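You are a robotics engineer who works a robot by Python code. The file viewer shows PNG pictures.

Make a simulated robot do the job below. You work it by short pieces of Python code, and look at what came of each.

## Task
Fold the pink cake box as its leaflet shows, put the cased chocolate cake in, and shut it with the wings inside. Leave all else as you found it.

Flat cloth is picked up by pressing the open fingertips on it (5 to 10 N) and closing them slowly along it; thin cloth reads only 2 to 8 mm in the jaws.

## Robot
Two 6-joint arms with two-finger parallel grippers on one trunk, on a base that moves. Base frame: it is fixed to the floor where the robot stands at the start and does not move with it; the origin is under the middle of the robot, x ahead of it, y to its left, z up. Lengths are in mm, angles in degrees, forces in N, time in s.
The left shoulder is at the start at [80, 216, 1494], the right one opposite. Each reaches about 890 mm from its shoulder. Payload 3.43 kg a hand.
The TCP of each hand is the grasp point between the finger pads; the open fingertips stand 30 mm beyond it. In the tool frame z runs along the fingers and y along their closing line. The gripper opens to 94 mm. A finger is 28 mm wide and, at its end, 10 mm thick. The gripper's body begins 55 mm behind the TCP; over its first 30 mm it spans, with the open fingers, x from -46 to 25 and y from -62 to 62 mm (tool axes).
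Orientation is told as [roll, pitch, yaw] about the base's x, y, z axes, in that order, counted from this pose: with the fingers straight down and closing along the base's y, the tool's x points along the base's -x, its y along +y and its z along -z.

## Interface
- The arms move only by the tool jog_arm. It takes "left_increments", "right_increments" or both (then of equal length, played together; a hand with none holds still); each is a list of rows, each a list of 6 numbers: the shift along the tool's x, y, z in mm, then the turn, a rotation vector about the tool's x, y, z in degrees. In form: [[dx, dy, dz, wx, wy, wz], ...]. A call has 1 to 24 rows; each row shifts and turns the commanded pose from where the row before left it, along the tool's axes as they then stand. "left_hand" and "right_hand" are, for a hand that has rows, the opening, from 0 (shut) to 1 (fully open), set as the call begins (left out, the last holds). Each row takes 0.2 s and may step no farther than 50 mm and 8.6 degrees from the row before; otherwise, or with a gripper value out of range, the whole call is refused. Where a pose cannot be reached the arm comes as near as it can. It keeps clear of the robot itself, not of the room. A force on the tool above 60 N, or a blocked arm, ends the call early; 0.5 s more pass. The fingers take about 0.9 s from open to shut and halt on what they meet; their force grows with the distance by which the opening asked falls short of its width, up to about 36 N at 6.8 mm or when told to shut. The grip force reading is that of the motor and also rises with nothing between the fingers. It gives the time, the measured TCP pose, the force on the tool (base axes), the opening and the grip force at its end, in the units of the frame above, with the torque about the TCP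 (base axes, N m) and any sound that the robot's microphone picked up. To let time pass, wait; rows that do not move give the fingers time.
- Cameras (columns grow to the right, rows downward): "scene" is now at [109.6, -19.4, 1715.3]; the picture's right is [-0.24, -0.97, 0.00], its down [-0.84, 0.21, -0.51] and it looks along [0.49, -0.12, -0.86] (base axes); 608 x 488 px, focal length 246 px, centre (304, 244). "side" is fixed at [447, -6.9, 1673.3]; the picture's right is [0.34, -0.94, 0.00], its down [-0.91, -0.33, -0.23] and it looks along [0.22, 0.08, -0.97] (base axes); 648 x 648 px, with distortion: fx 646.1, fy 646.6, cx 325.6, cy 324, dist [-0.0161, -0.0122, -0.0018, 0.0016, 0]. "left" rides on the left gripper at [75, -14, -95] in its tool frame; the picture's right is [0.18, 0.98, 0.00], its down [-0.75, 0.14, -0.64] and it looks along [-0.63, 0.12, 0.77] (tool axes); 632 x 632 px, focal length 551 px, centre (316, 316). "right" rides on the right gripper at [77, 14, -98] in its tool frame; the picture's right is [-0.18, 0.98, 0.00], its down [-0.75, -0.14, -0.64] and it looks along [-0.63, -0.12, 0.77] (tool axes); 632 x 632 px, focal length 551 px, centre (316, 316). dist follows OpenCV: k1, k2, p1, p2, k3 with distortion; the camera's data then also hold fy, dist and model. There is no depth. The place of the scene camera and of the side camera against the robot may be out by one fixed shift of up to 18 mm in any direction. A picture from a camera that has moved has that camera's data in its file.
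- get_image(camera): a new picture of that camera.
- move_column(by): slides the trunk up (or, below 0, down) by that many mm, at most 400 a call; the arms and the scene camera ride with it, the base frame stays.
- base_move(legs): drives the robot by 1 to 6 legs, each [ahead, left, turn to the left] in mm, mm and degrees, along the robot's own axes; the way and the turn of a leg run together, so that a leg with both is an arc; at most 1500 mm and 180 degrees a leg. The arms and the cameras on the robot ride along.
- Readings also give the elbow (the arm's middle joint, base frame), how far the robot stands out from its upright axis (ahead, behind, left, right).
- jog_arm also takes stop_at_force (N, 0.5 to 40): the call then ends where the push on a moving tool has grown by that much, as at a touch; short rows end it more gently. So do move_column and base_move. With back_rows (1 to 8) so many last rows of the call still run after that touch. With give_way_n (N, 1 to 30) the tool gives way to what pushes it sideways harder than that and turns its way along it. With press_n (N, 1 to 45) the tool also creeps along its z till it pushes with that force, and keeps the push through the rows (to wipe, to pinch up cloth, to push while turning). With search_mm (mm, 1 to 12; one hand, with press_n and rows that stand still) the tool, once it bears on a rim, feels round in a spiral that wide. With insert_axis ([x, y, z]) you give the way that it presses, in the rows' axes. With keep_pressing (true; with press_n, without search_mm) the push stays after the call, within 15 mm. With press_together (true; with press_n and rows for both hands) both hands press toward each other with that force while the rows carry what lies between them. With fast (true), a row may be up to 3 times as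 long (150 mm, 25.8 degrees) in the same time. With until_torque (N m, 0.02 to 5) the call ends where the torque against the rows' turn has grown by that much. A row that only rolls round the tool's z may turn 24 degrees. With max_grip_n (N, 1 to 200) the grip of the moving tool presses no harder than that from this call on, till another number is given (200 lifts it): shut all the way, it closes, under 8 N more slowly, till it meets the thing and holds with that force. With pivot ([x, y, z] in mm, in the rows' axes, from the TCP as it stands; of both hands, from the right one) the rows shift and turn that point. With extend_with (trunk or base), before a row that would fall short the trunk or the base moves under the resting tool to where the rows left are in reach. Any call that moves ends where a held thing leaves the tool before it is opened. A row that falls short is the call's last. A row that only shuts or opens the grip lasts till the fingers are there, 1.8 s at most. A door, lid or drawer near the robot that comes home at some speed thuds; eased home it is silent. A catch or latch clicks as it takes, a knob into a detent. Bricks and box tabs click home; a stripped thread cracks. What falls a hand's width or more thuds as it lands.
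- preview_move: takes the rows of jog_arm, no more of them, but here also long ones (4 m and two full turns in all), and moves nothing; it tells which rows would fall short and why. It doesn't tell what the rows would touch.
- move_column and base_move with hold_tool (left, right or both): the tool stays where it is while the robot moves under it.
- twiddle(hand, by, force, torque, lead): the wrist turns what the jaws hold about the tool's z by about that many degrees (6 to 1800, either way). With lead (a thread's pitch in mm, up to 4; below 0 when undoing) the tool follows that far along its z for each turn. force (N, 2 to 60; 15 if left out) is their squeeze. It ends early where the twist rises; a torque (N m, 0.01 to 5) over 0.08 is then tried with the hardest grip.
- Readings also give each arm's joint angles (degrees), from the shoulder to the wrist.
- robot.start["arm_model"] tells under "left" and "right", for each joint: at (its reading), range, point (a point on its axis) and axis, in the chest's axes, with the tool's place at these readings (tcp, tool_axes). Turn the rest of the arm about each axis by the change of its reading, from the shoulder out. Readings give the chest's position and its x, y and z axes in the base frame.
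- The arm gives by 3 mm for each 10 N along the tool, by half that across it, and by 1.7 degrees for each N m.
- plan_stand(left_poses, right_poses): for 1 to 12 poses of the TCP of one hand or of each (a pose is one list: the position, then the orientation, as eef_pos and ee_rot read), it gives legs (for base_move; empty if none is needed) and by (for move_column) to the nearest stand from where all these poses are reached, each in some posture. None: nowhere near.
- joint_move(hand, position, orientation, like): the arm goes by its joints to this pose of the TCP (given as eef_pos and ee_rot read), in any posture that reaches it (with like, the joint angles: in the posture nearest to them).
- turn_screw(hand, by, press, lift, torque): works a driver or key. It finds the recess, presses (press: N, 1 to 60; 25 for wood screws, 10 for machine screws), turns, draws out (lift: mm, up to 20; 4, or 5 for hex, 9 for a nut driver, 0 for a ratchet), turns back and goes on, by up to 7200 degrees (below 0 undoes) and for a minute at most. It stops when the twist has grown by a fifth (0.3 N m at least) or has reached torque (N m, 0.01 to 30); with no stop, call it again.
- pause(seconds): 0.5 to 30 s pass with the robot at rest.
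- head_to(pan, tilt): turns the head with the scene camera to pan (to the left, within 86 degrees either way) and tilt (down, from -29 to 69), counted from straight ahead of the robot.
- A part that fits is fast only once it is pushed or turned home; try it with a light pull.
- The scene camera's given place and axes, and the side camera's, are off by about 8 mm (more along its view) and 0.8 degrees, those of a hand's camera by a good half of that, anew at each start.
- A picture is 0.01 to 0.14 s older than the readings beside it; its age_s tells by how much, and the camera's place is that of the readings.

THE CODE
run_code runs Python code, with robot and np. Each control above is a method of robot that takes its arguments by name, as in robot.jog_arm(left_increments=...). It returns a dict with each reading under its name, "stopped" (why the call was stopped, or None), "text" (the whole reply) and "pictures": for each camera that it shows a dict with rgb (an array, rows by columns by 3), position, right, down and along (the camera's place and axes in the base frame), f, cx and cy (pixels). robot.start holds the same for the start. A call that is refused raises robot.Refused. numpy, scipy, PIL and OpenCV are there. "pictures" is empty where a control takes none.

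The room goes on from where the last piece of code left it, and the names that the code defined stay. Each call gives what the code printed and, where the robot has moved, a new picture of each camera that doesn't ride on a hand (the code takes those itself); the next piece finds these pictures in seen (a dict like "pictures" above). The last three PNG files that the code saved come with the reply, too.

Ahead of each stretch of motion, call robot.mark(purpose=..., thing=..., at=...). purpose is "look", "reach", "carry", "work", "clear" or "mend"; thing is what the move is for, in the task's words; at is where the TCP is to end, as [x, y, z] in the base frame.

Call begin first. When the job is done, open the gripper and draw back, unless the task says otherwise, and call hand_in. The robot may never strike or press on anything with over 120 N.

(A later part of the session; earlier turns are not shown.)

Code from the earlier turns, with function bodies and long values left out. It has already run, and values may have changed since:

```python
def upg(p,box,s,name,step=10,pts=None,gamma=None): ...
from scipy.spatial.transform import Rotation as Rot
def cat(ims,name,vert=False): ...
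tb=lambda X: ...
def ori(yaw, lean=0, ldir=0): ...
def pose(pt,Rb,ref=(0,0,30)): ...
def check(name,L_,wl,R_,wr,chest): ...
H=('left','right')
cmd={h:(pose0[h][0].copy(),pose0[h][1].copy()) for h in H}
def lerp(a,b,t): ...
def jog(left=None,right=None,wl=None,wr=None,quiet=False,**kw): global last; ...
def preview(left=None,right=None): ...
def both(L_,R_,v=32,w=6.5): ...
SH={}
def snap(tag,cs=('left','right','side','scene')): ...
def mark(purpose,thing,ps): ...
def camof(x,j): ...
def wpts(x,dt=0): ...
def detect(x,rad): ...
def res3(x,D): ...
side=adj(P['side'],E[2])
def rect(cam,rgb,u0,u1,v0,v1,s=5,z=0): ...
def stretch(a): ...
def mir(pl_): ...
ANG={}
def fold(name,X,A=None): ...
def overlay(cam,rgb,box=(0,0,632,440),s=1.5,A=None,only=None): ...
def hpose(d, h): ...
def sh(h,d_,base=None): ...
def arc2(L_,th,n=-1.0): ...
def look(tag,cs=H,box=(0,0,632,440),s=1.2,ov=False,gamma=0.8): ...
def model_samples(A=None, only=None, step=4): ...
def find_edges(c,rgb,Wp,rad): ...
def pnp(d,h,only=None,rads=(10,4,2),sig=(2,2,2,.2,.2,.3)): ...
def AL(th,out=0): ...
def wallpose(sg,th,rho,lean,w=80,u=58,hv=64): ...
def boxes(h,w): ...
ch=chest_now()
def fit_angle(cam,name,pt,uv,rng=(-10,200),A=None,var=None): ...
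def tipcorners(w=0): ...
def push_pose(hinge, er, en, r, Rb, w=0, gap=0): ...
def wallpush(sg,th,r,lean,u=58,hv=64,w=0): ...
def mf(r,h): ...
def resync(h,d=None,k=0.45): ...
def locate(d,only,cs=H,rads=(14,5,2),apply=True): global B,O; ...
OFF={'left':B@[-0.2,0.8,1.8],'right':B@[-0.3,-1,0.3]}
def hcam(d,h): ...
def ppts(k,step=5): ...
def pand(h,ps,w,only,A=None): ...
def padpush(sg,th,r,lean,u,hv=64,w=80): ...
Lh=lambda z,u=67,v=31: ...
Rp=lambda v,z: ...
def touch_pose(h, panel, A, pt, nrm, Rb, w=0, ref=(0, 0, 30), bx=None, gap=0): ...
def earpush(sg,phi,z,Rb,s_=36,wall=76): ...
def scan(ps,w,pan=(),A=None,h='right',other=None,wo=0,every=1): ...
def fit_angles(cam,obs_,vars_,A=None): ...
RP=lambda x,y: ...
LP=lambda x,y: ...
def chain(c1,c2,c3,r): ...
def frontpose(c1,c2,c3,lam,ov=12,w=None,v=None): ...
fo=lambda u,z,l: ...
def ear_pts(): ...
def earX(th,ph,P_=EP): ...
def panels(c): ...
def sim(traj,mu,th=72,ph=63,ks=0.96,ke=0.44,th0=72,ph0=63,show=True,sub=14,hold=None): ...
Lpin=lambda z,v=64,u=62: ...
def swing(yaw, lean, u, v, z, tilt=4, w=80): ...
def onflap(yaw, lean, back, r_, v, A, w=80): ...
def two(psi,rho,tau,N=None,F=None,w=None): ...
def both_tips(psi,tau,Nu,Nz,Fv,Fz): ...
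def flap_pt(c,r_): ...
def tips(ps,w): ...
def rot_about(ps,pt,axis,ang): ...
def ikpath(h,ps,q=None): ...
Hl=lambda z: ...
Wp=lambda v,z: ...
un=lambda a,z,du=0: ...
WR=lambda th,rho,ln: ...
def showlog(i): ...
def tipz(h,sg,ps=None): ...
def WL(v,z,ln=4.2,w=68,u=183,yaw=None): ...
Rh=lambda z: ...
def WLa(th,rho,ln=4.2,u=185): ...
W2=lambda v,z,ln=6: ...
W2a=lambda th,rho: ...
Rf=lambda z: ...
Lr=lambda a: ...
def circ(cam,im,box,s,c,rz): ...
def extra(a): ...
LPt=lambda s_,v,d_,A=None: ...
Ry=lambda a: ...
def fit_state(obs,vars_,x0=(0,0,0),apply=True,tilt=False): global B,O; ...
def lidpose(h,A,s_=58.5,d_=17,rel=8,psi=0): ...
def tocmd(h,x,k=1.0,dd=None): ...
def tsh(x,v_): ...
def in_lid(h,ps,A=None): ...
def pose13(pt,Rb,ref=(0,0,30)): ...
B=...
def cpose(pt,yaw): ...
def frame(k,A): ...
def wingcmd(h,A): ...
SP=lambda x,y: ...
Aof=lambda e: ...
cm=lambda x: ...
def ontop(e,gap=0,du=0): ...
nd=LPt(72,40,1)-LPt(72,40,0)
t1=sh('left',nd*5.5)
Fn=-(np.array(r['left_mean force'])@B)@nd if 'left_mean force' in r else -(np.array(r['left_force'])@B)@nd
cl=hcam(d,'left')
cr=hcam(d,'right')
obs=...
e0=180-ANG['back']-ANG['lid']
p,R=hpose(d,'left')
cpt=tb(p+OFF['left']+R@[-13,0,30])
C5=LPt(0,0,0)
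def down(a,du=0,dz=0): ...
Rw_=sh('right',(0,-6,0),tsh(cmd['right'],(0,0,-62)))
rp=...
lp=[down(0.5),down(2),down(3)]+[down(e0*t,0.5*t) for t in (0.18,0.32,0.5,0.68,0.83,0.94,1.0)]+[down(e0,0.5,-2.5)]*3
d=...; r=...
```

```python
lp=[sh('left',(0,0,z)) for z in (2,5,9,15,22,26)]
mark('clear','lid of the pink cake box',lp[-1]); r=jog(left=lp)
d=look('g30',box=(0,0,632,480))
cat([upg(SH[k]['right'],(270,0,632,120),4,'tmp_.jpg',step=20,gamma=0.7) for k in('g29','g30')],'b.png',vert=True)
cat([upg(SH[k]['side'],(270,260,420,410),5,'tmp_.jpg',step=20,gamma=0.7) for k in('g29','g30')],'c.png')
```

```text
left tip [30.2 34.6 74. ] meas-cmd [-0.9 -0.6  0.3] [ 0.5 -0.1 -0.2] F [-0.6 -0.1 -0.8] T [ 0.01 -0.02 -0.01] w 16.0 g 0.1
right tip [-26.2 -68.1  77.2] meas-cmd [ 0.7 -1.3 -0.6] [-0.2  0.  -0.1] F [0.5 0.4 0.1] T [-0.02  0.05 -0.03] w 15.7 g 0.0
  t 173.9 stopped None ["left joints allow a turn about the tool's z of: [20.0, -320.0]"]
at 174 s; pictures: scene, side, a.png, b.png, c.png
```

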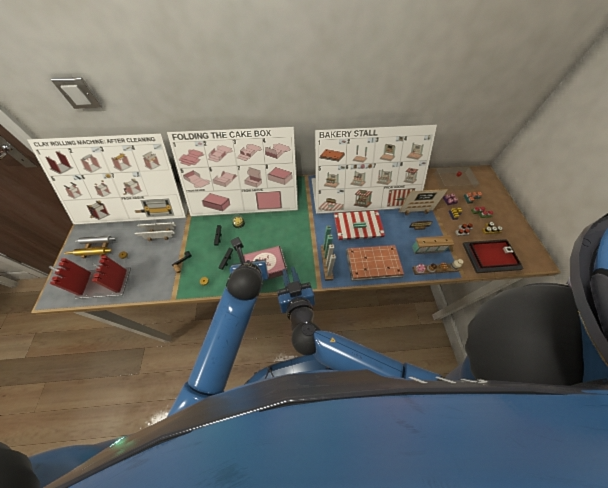

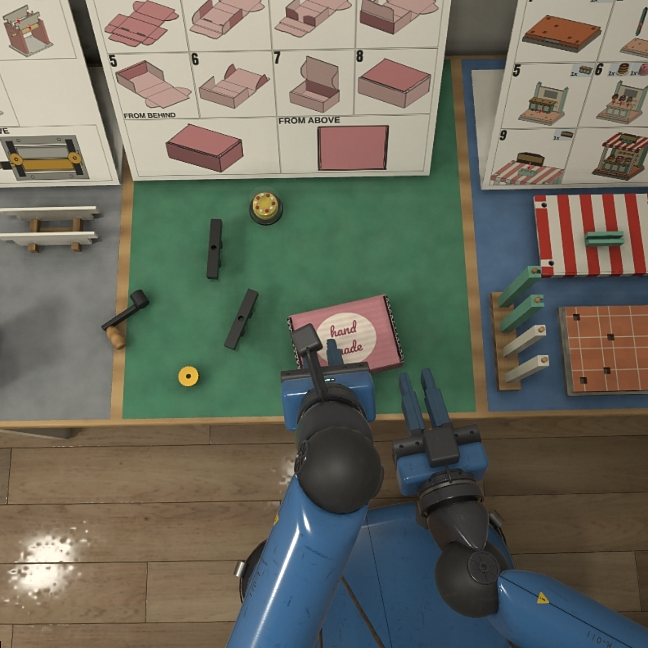

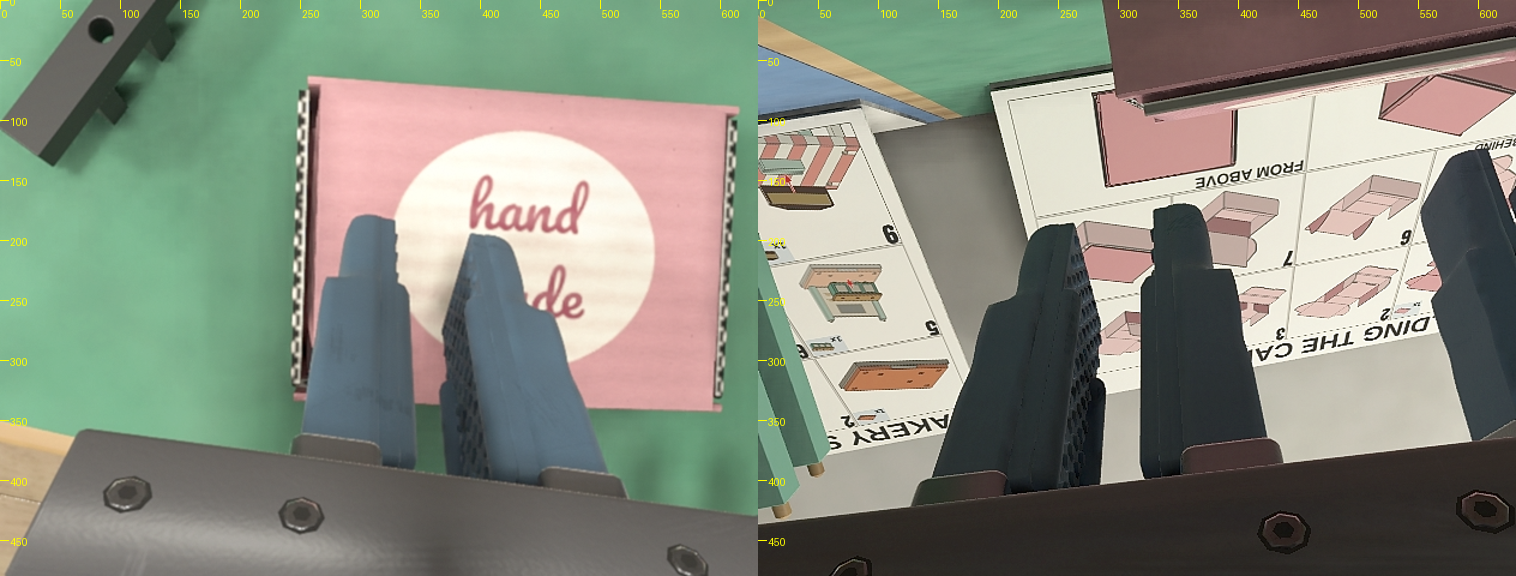

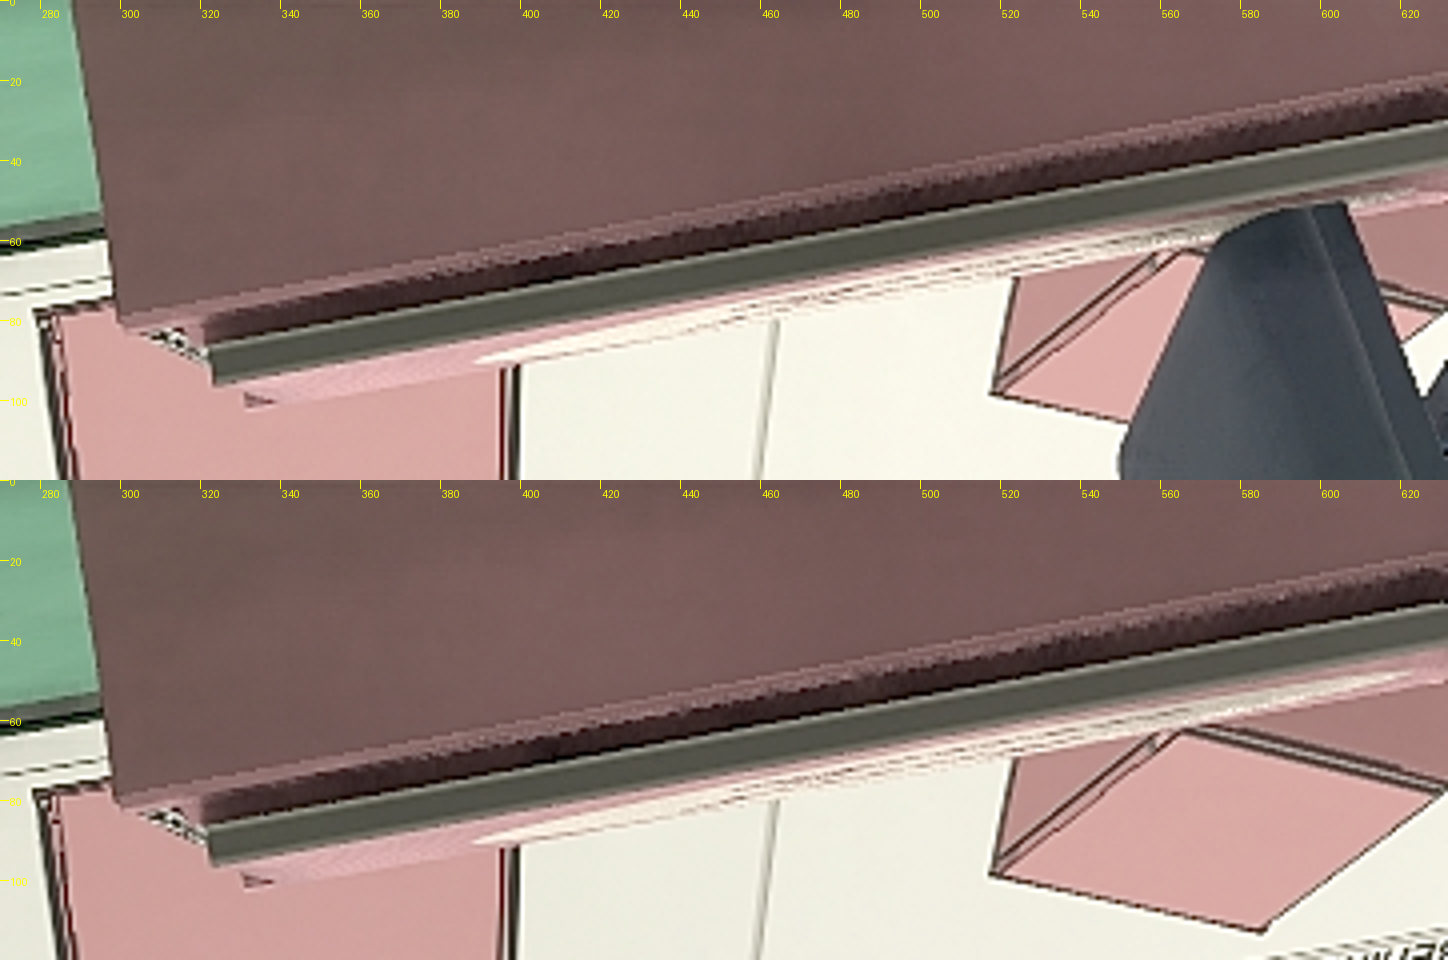

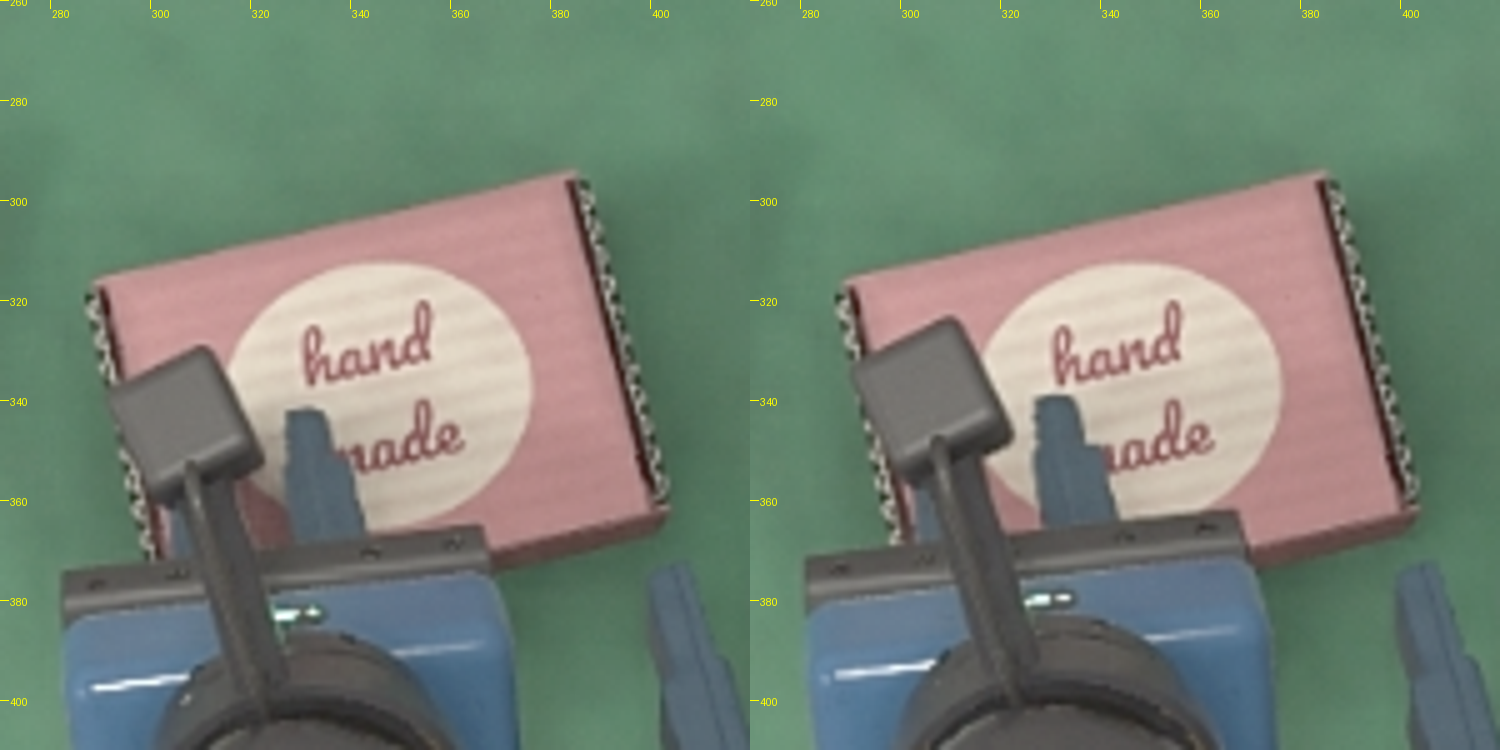

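```python
r=robot.pause(seconds=6); last=r; d=snap('g31')
cat([upg(SH[k]['right'],(270,0,632,120),4,'tmp_.jpg',step=20,gamma=0.7) for k in('g30','g31')],'b.png',vert=True)
for k in('g29','g30','g31'):
    g=SH[k]['right']['rgb'].astype(float)[:,:,1]; prof=np.mean([np.interp(np.arange(55,100,0.25)-(x-400)*0.18,np.arange(632),g[:,x]) for x in range(345,390)],0); gr=np.gradient(prof)
    ys=np.arange(55,100,0.25); m=(ys>76)&(ys<86); print(k,'lid top edge row',round((ys[m]*gr[m].clip(0)**2).sum()/(gr[m].clip(0)**2).sum(),2))
Le=pose((-5,150,150),ori(-180,45,176)); Re=sh('right',(-45,-10,70))
lp,rp=both([sh('left',(-12,15,35)),Le],[Re])
for i in range(len(lp)): check(str(i),lp[i],94,rp[i],94,ch)
r1=preview(lp,rp)
```

```text
g29 lid top edge row 82.15
g30 lid top edge row 82.27
g31 lid top edge row 82.57
0: gap 14 | L ('bar1', 75) low 128 q [-32.  -9. 116. -17. -73. 208.] e0 m-36 | R ('posts', 57) low 30 q [-52. -24. 109. -67. -52.  80.] e0 m38
1: gap 22 | L ('bar1', 92) low 151 q [-30. -10. 121. -16. -76. 206.] e0 m-34 | R ('posts', 55) low 44 q [-53. -26. 113. -66. -54.  78.] e0 m34
2: gap 43 | L ('bar1', 101) low 159 q [-27. -14. 126. -15. -75. 204.] e0 m-32 | R ('posts', 54) low 58 q [-55. -27. 116. -66. -57.  77.] e0 m31
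3: gap 70 | L ('bar1', 115) low 163 q [-23. -18. 130. -14. -72. 202.] e0 m-30 | R ('posts', 55) low 72 q [-57. -29. 119. -65. -59.  76.] e0 m28
4: gap 96 | L ('bar1', 134) low 168 q [ -18.  -21.  133.  -11.  -70. -161.] e0 m11 | R ('posts', 54) low 86 q [-59. -30. 123. -65. -62.  75.] e0 m24
5: gap 110 | L ('bar1', 143) low 171 q [ -15.  -23.  135.  -10.  -68. -163.] e0 m9 | R ('posts', 54) low 93 q [-60. -31. 124. -64. -63.  74.] e0 m23
PREVIEW ['every row is in reach']
at 180 s; pictures: scene, side, b.png
```

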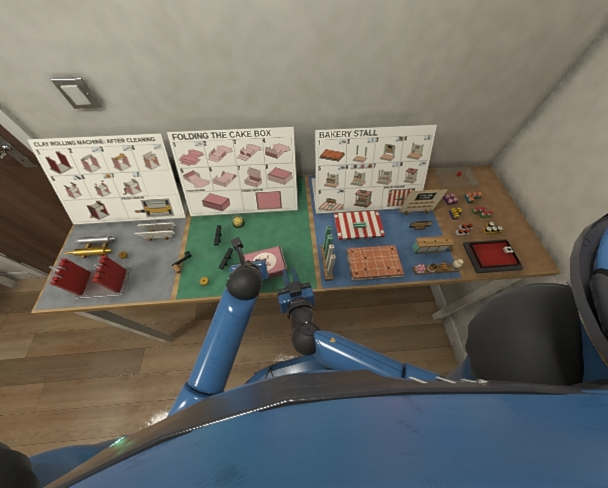

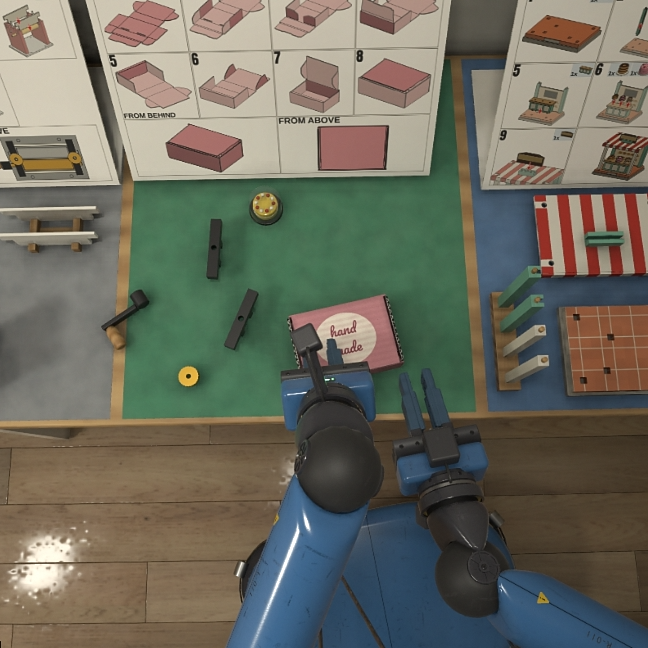

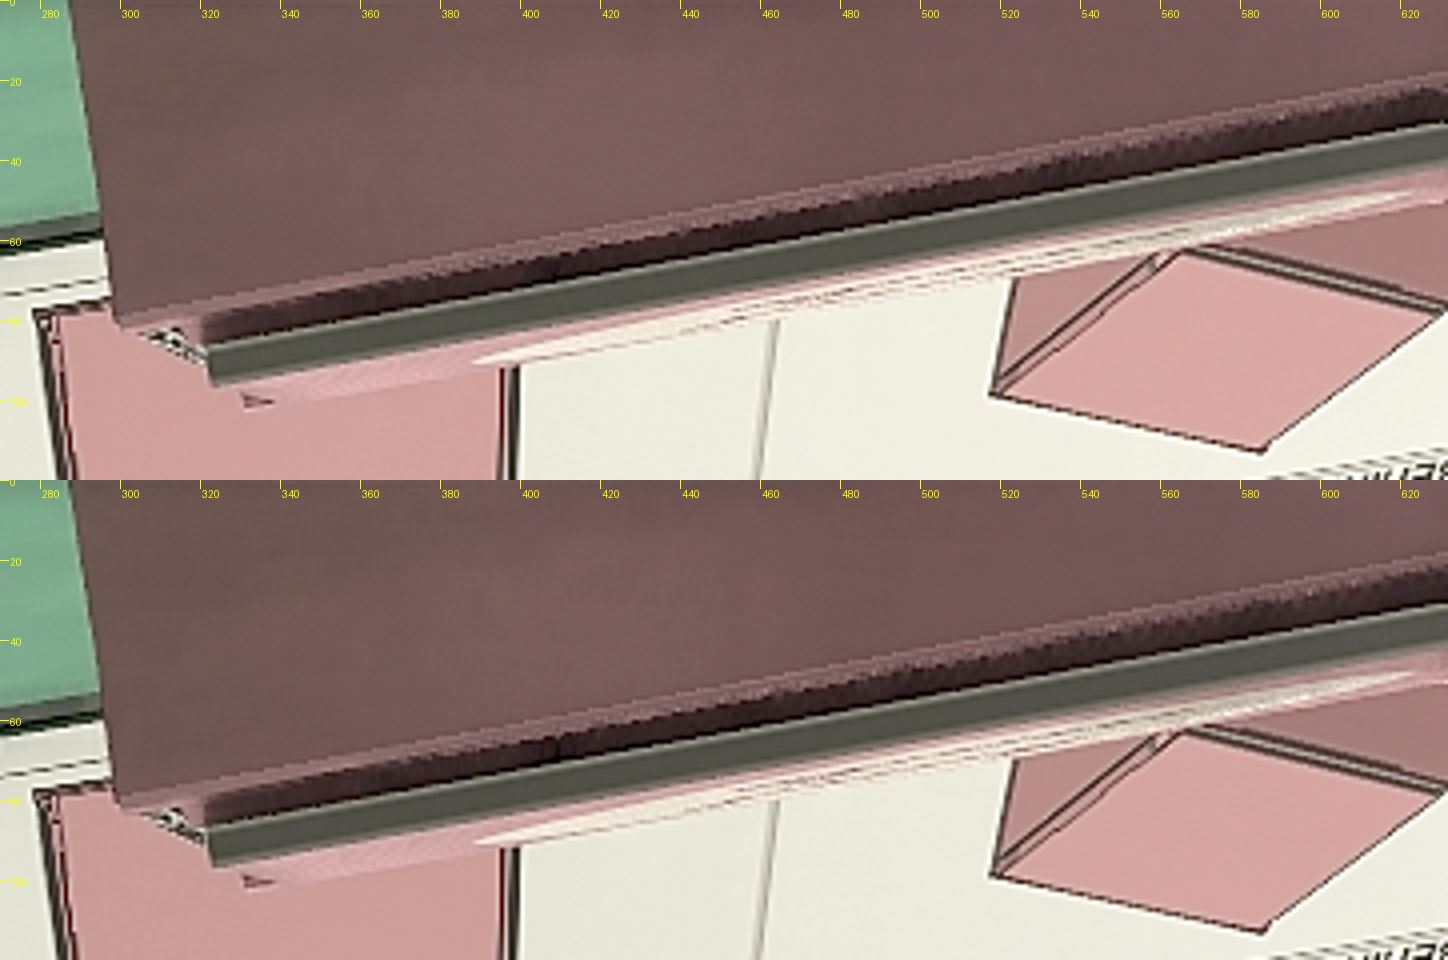

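```python
mark('clear','pink cake box',lp[-1]); r=jog(lp,rp,wl=94,wr=94)
d=snap('end')
s0=robot.start['pictures']['side']
cat([upg(s0,(0,100,648,460),1.15,'tmp_.jpg',step=50),upg(d['side'],(0,100,648,460),1.15,'tmp_.jpg',step=50)],'a.png')
cat([upg(d['side'],(270,260,420,410),4.6,'tmp_.jpg',step=20,gamma=0.7),upg(d['scene'],(230,228,302,300),9.6,'tmp_.jpg',step=20,gamma=0.7)],'b.png')
```

```text
left tip [ -6.4 148.6 152.3] meas-cmd [-1.3 -1.4  2.4] [ 0.3  0.2 -0.3] F [ 0.2 -0.2  0.1] T [0.01 0.01 0.02] w 94.1 g 0.1
right tip [-72.  -78.5 148.6] meas-cmd [ 0.  -1.9  0.9] [-0.   0.2  0.2] F [ 0.4 -0.3 -0.3] T [ 0.02 -0.01 -0.01] w 93.9 g 0.1
  t 181.6 stopped None ["left joints allow a turn about the tool's z of: [10.0, -330.0]", "right joints allow a turn about the tool's z of: [90.0, -240.0]"]
at 182 s; pictures: scene, side, a.png, b.png
```

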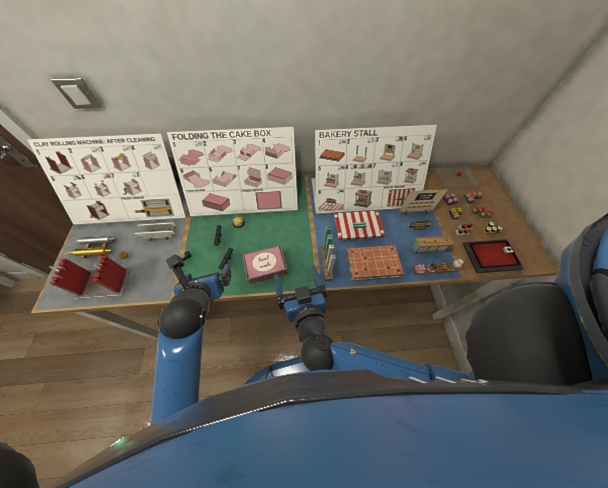

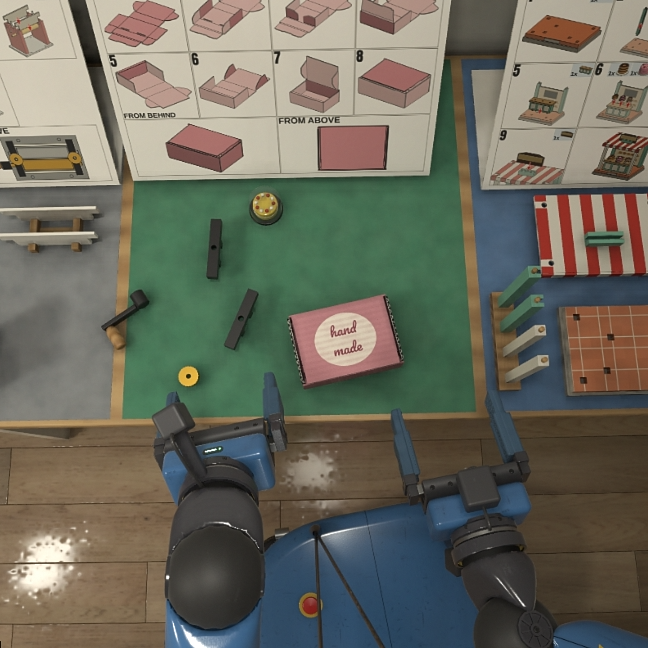

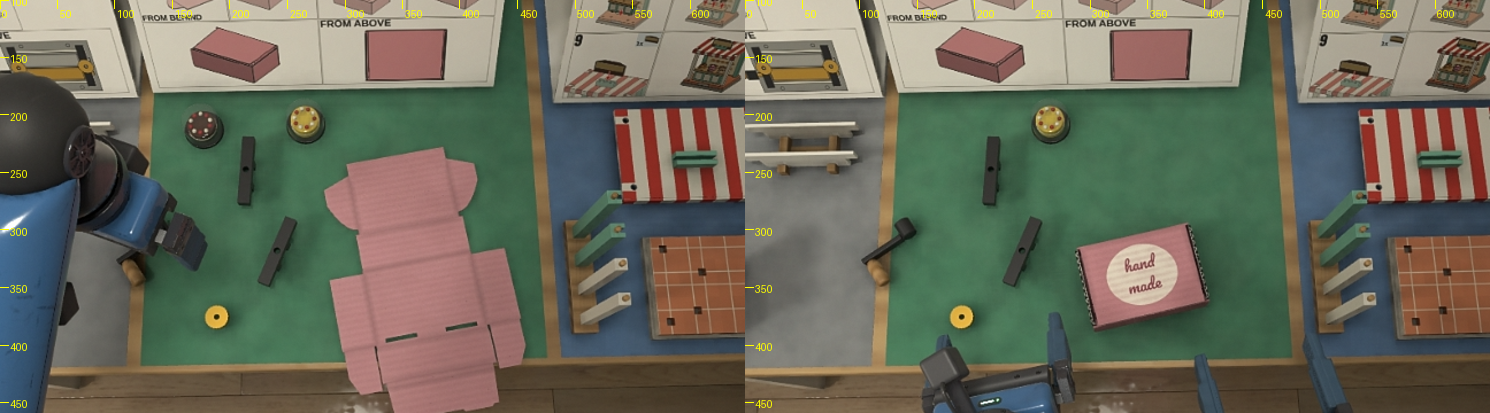

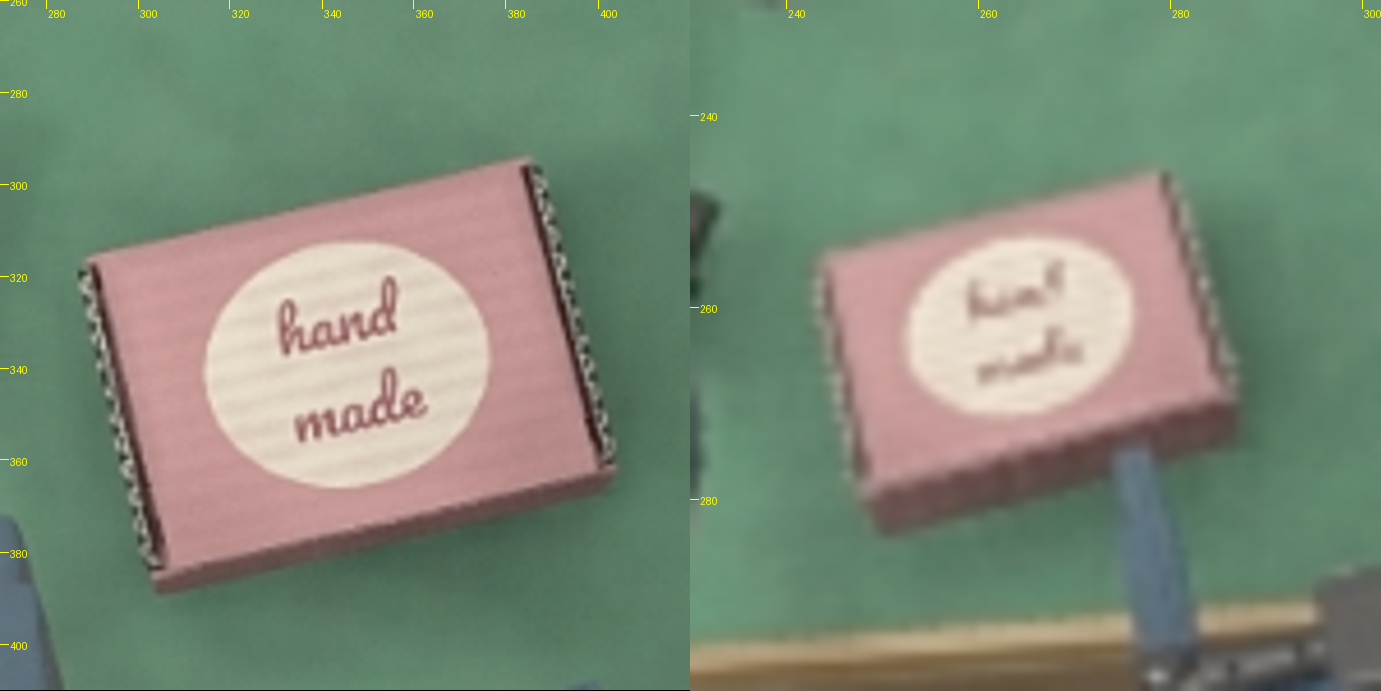

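Request:
hand_in()

```text
Handed in.
```

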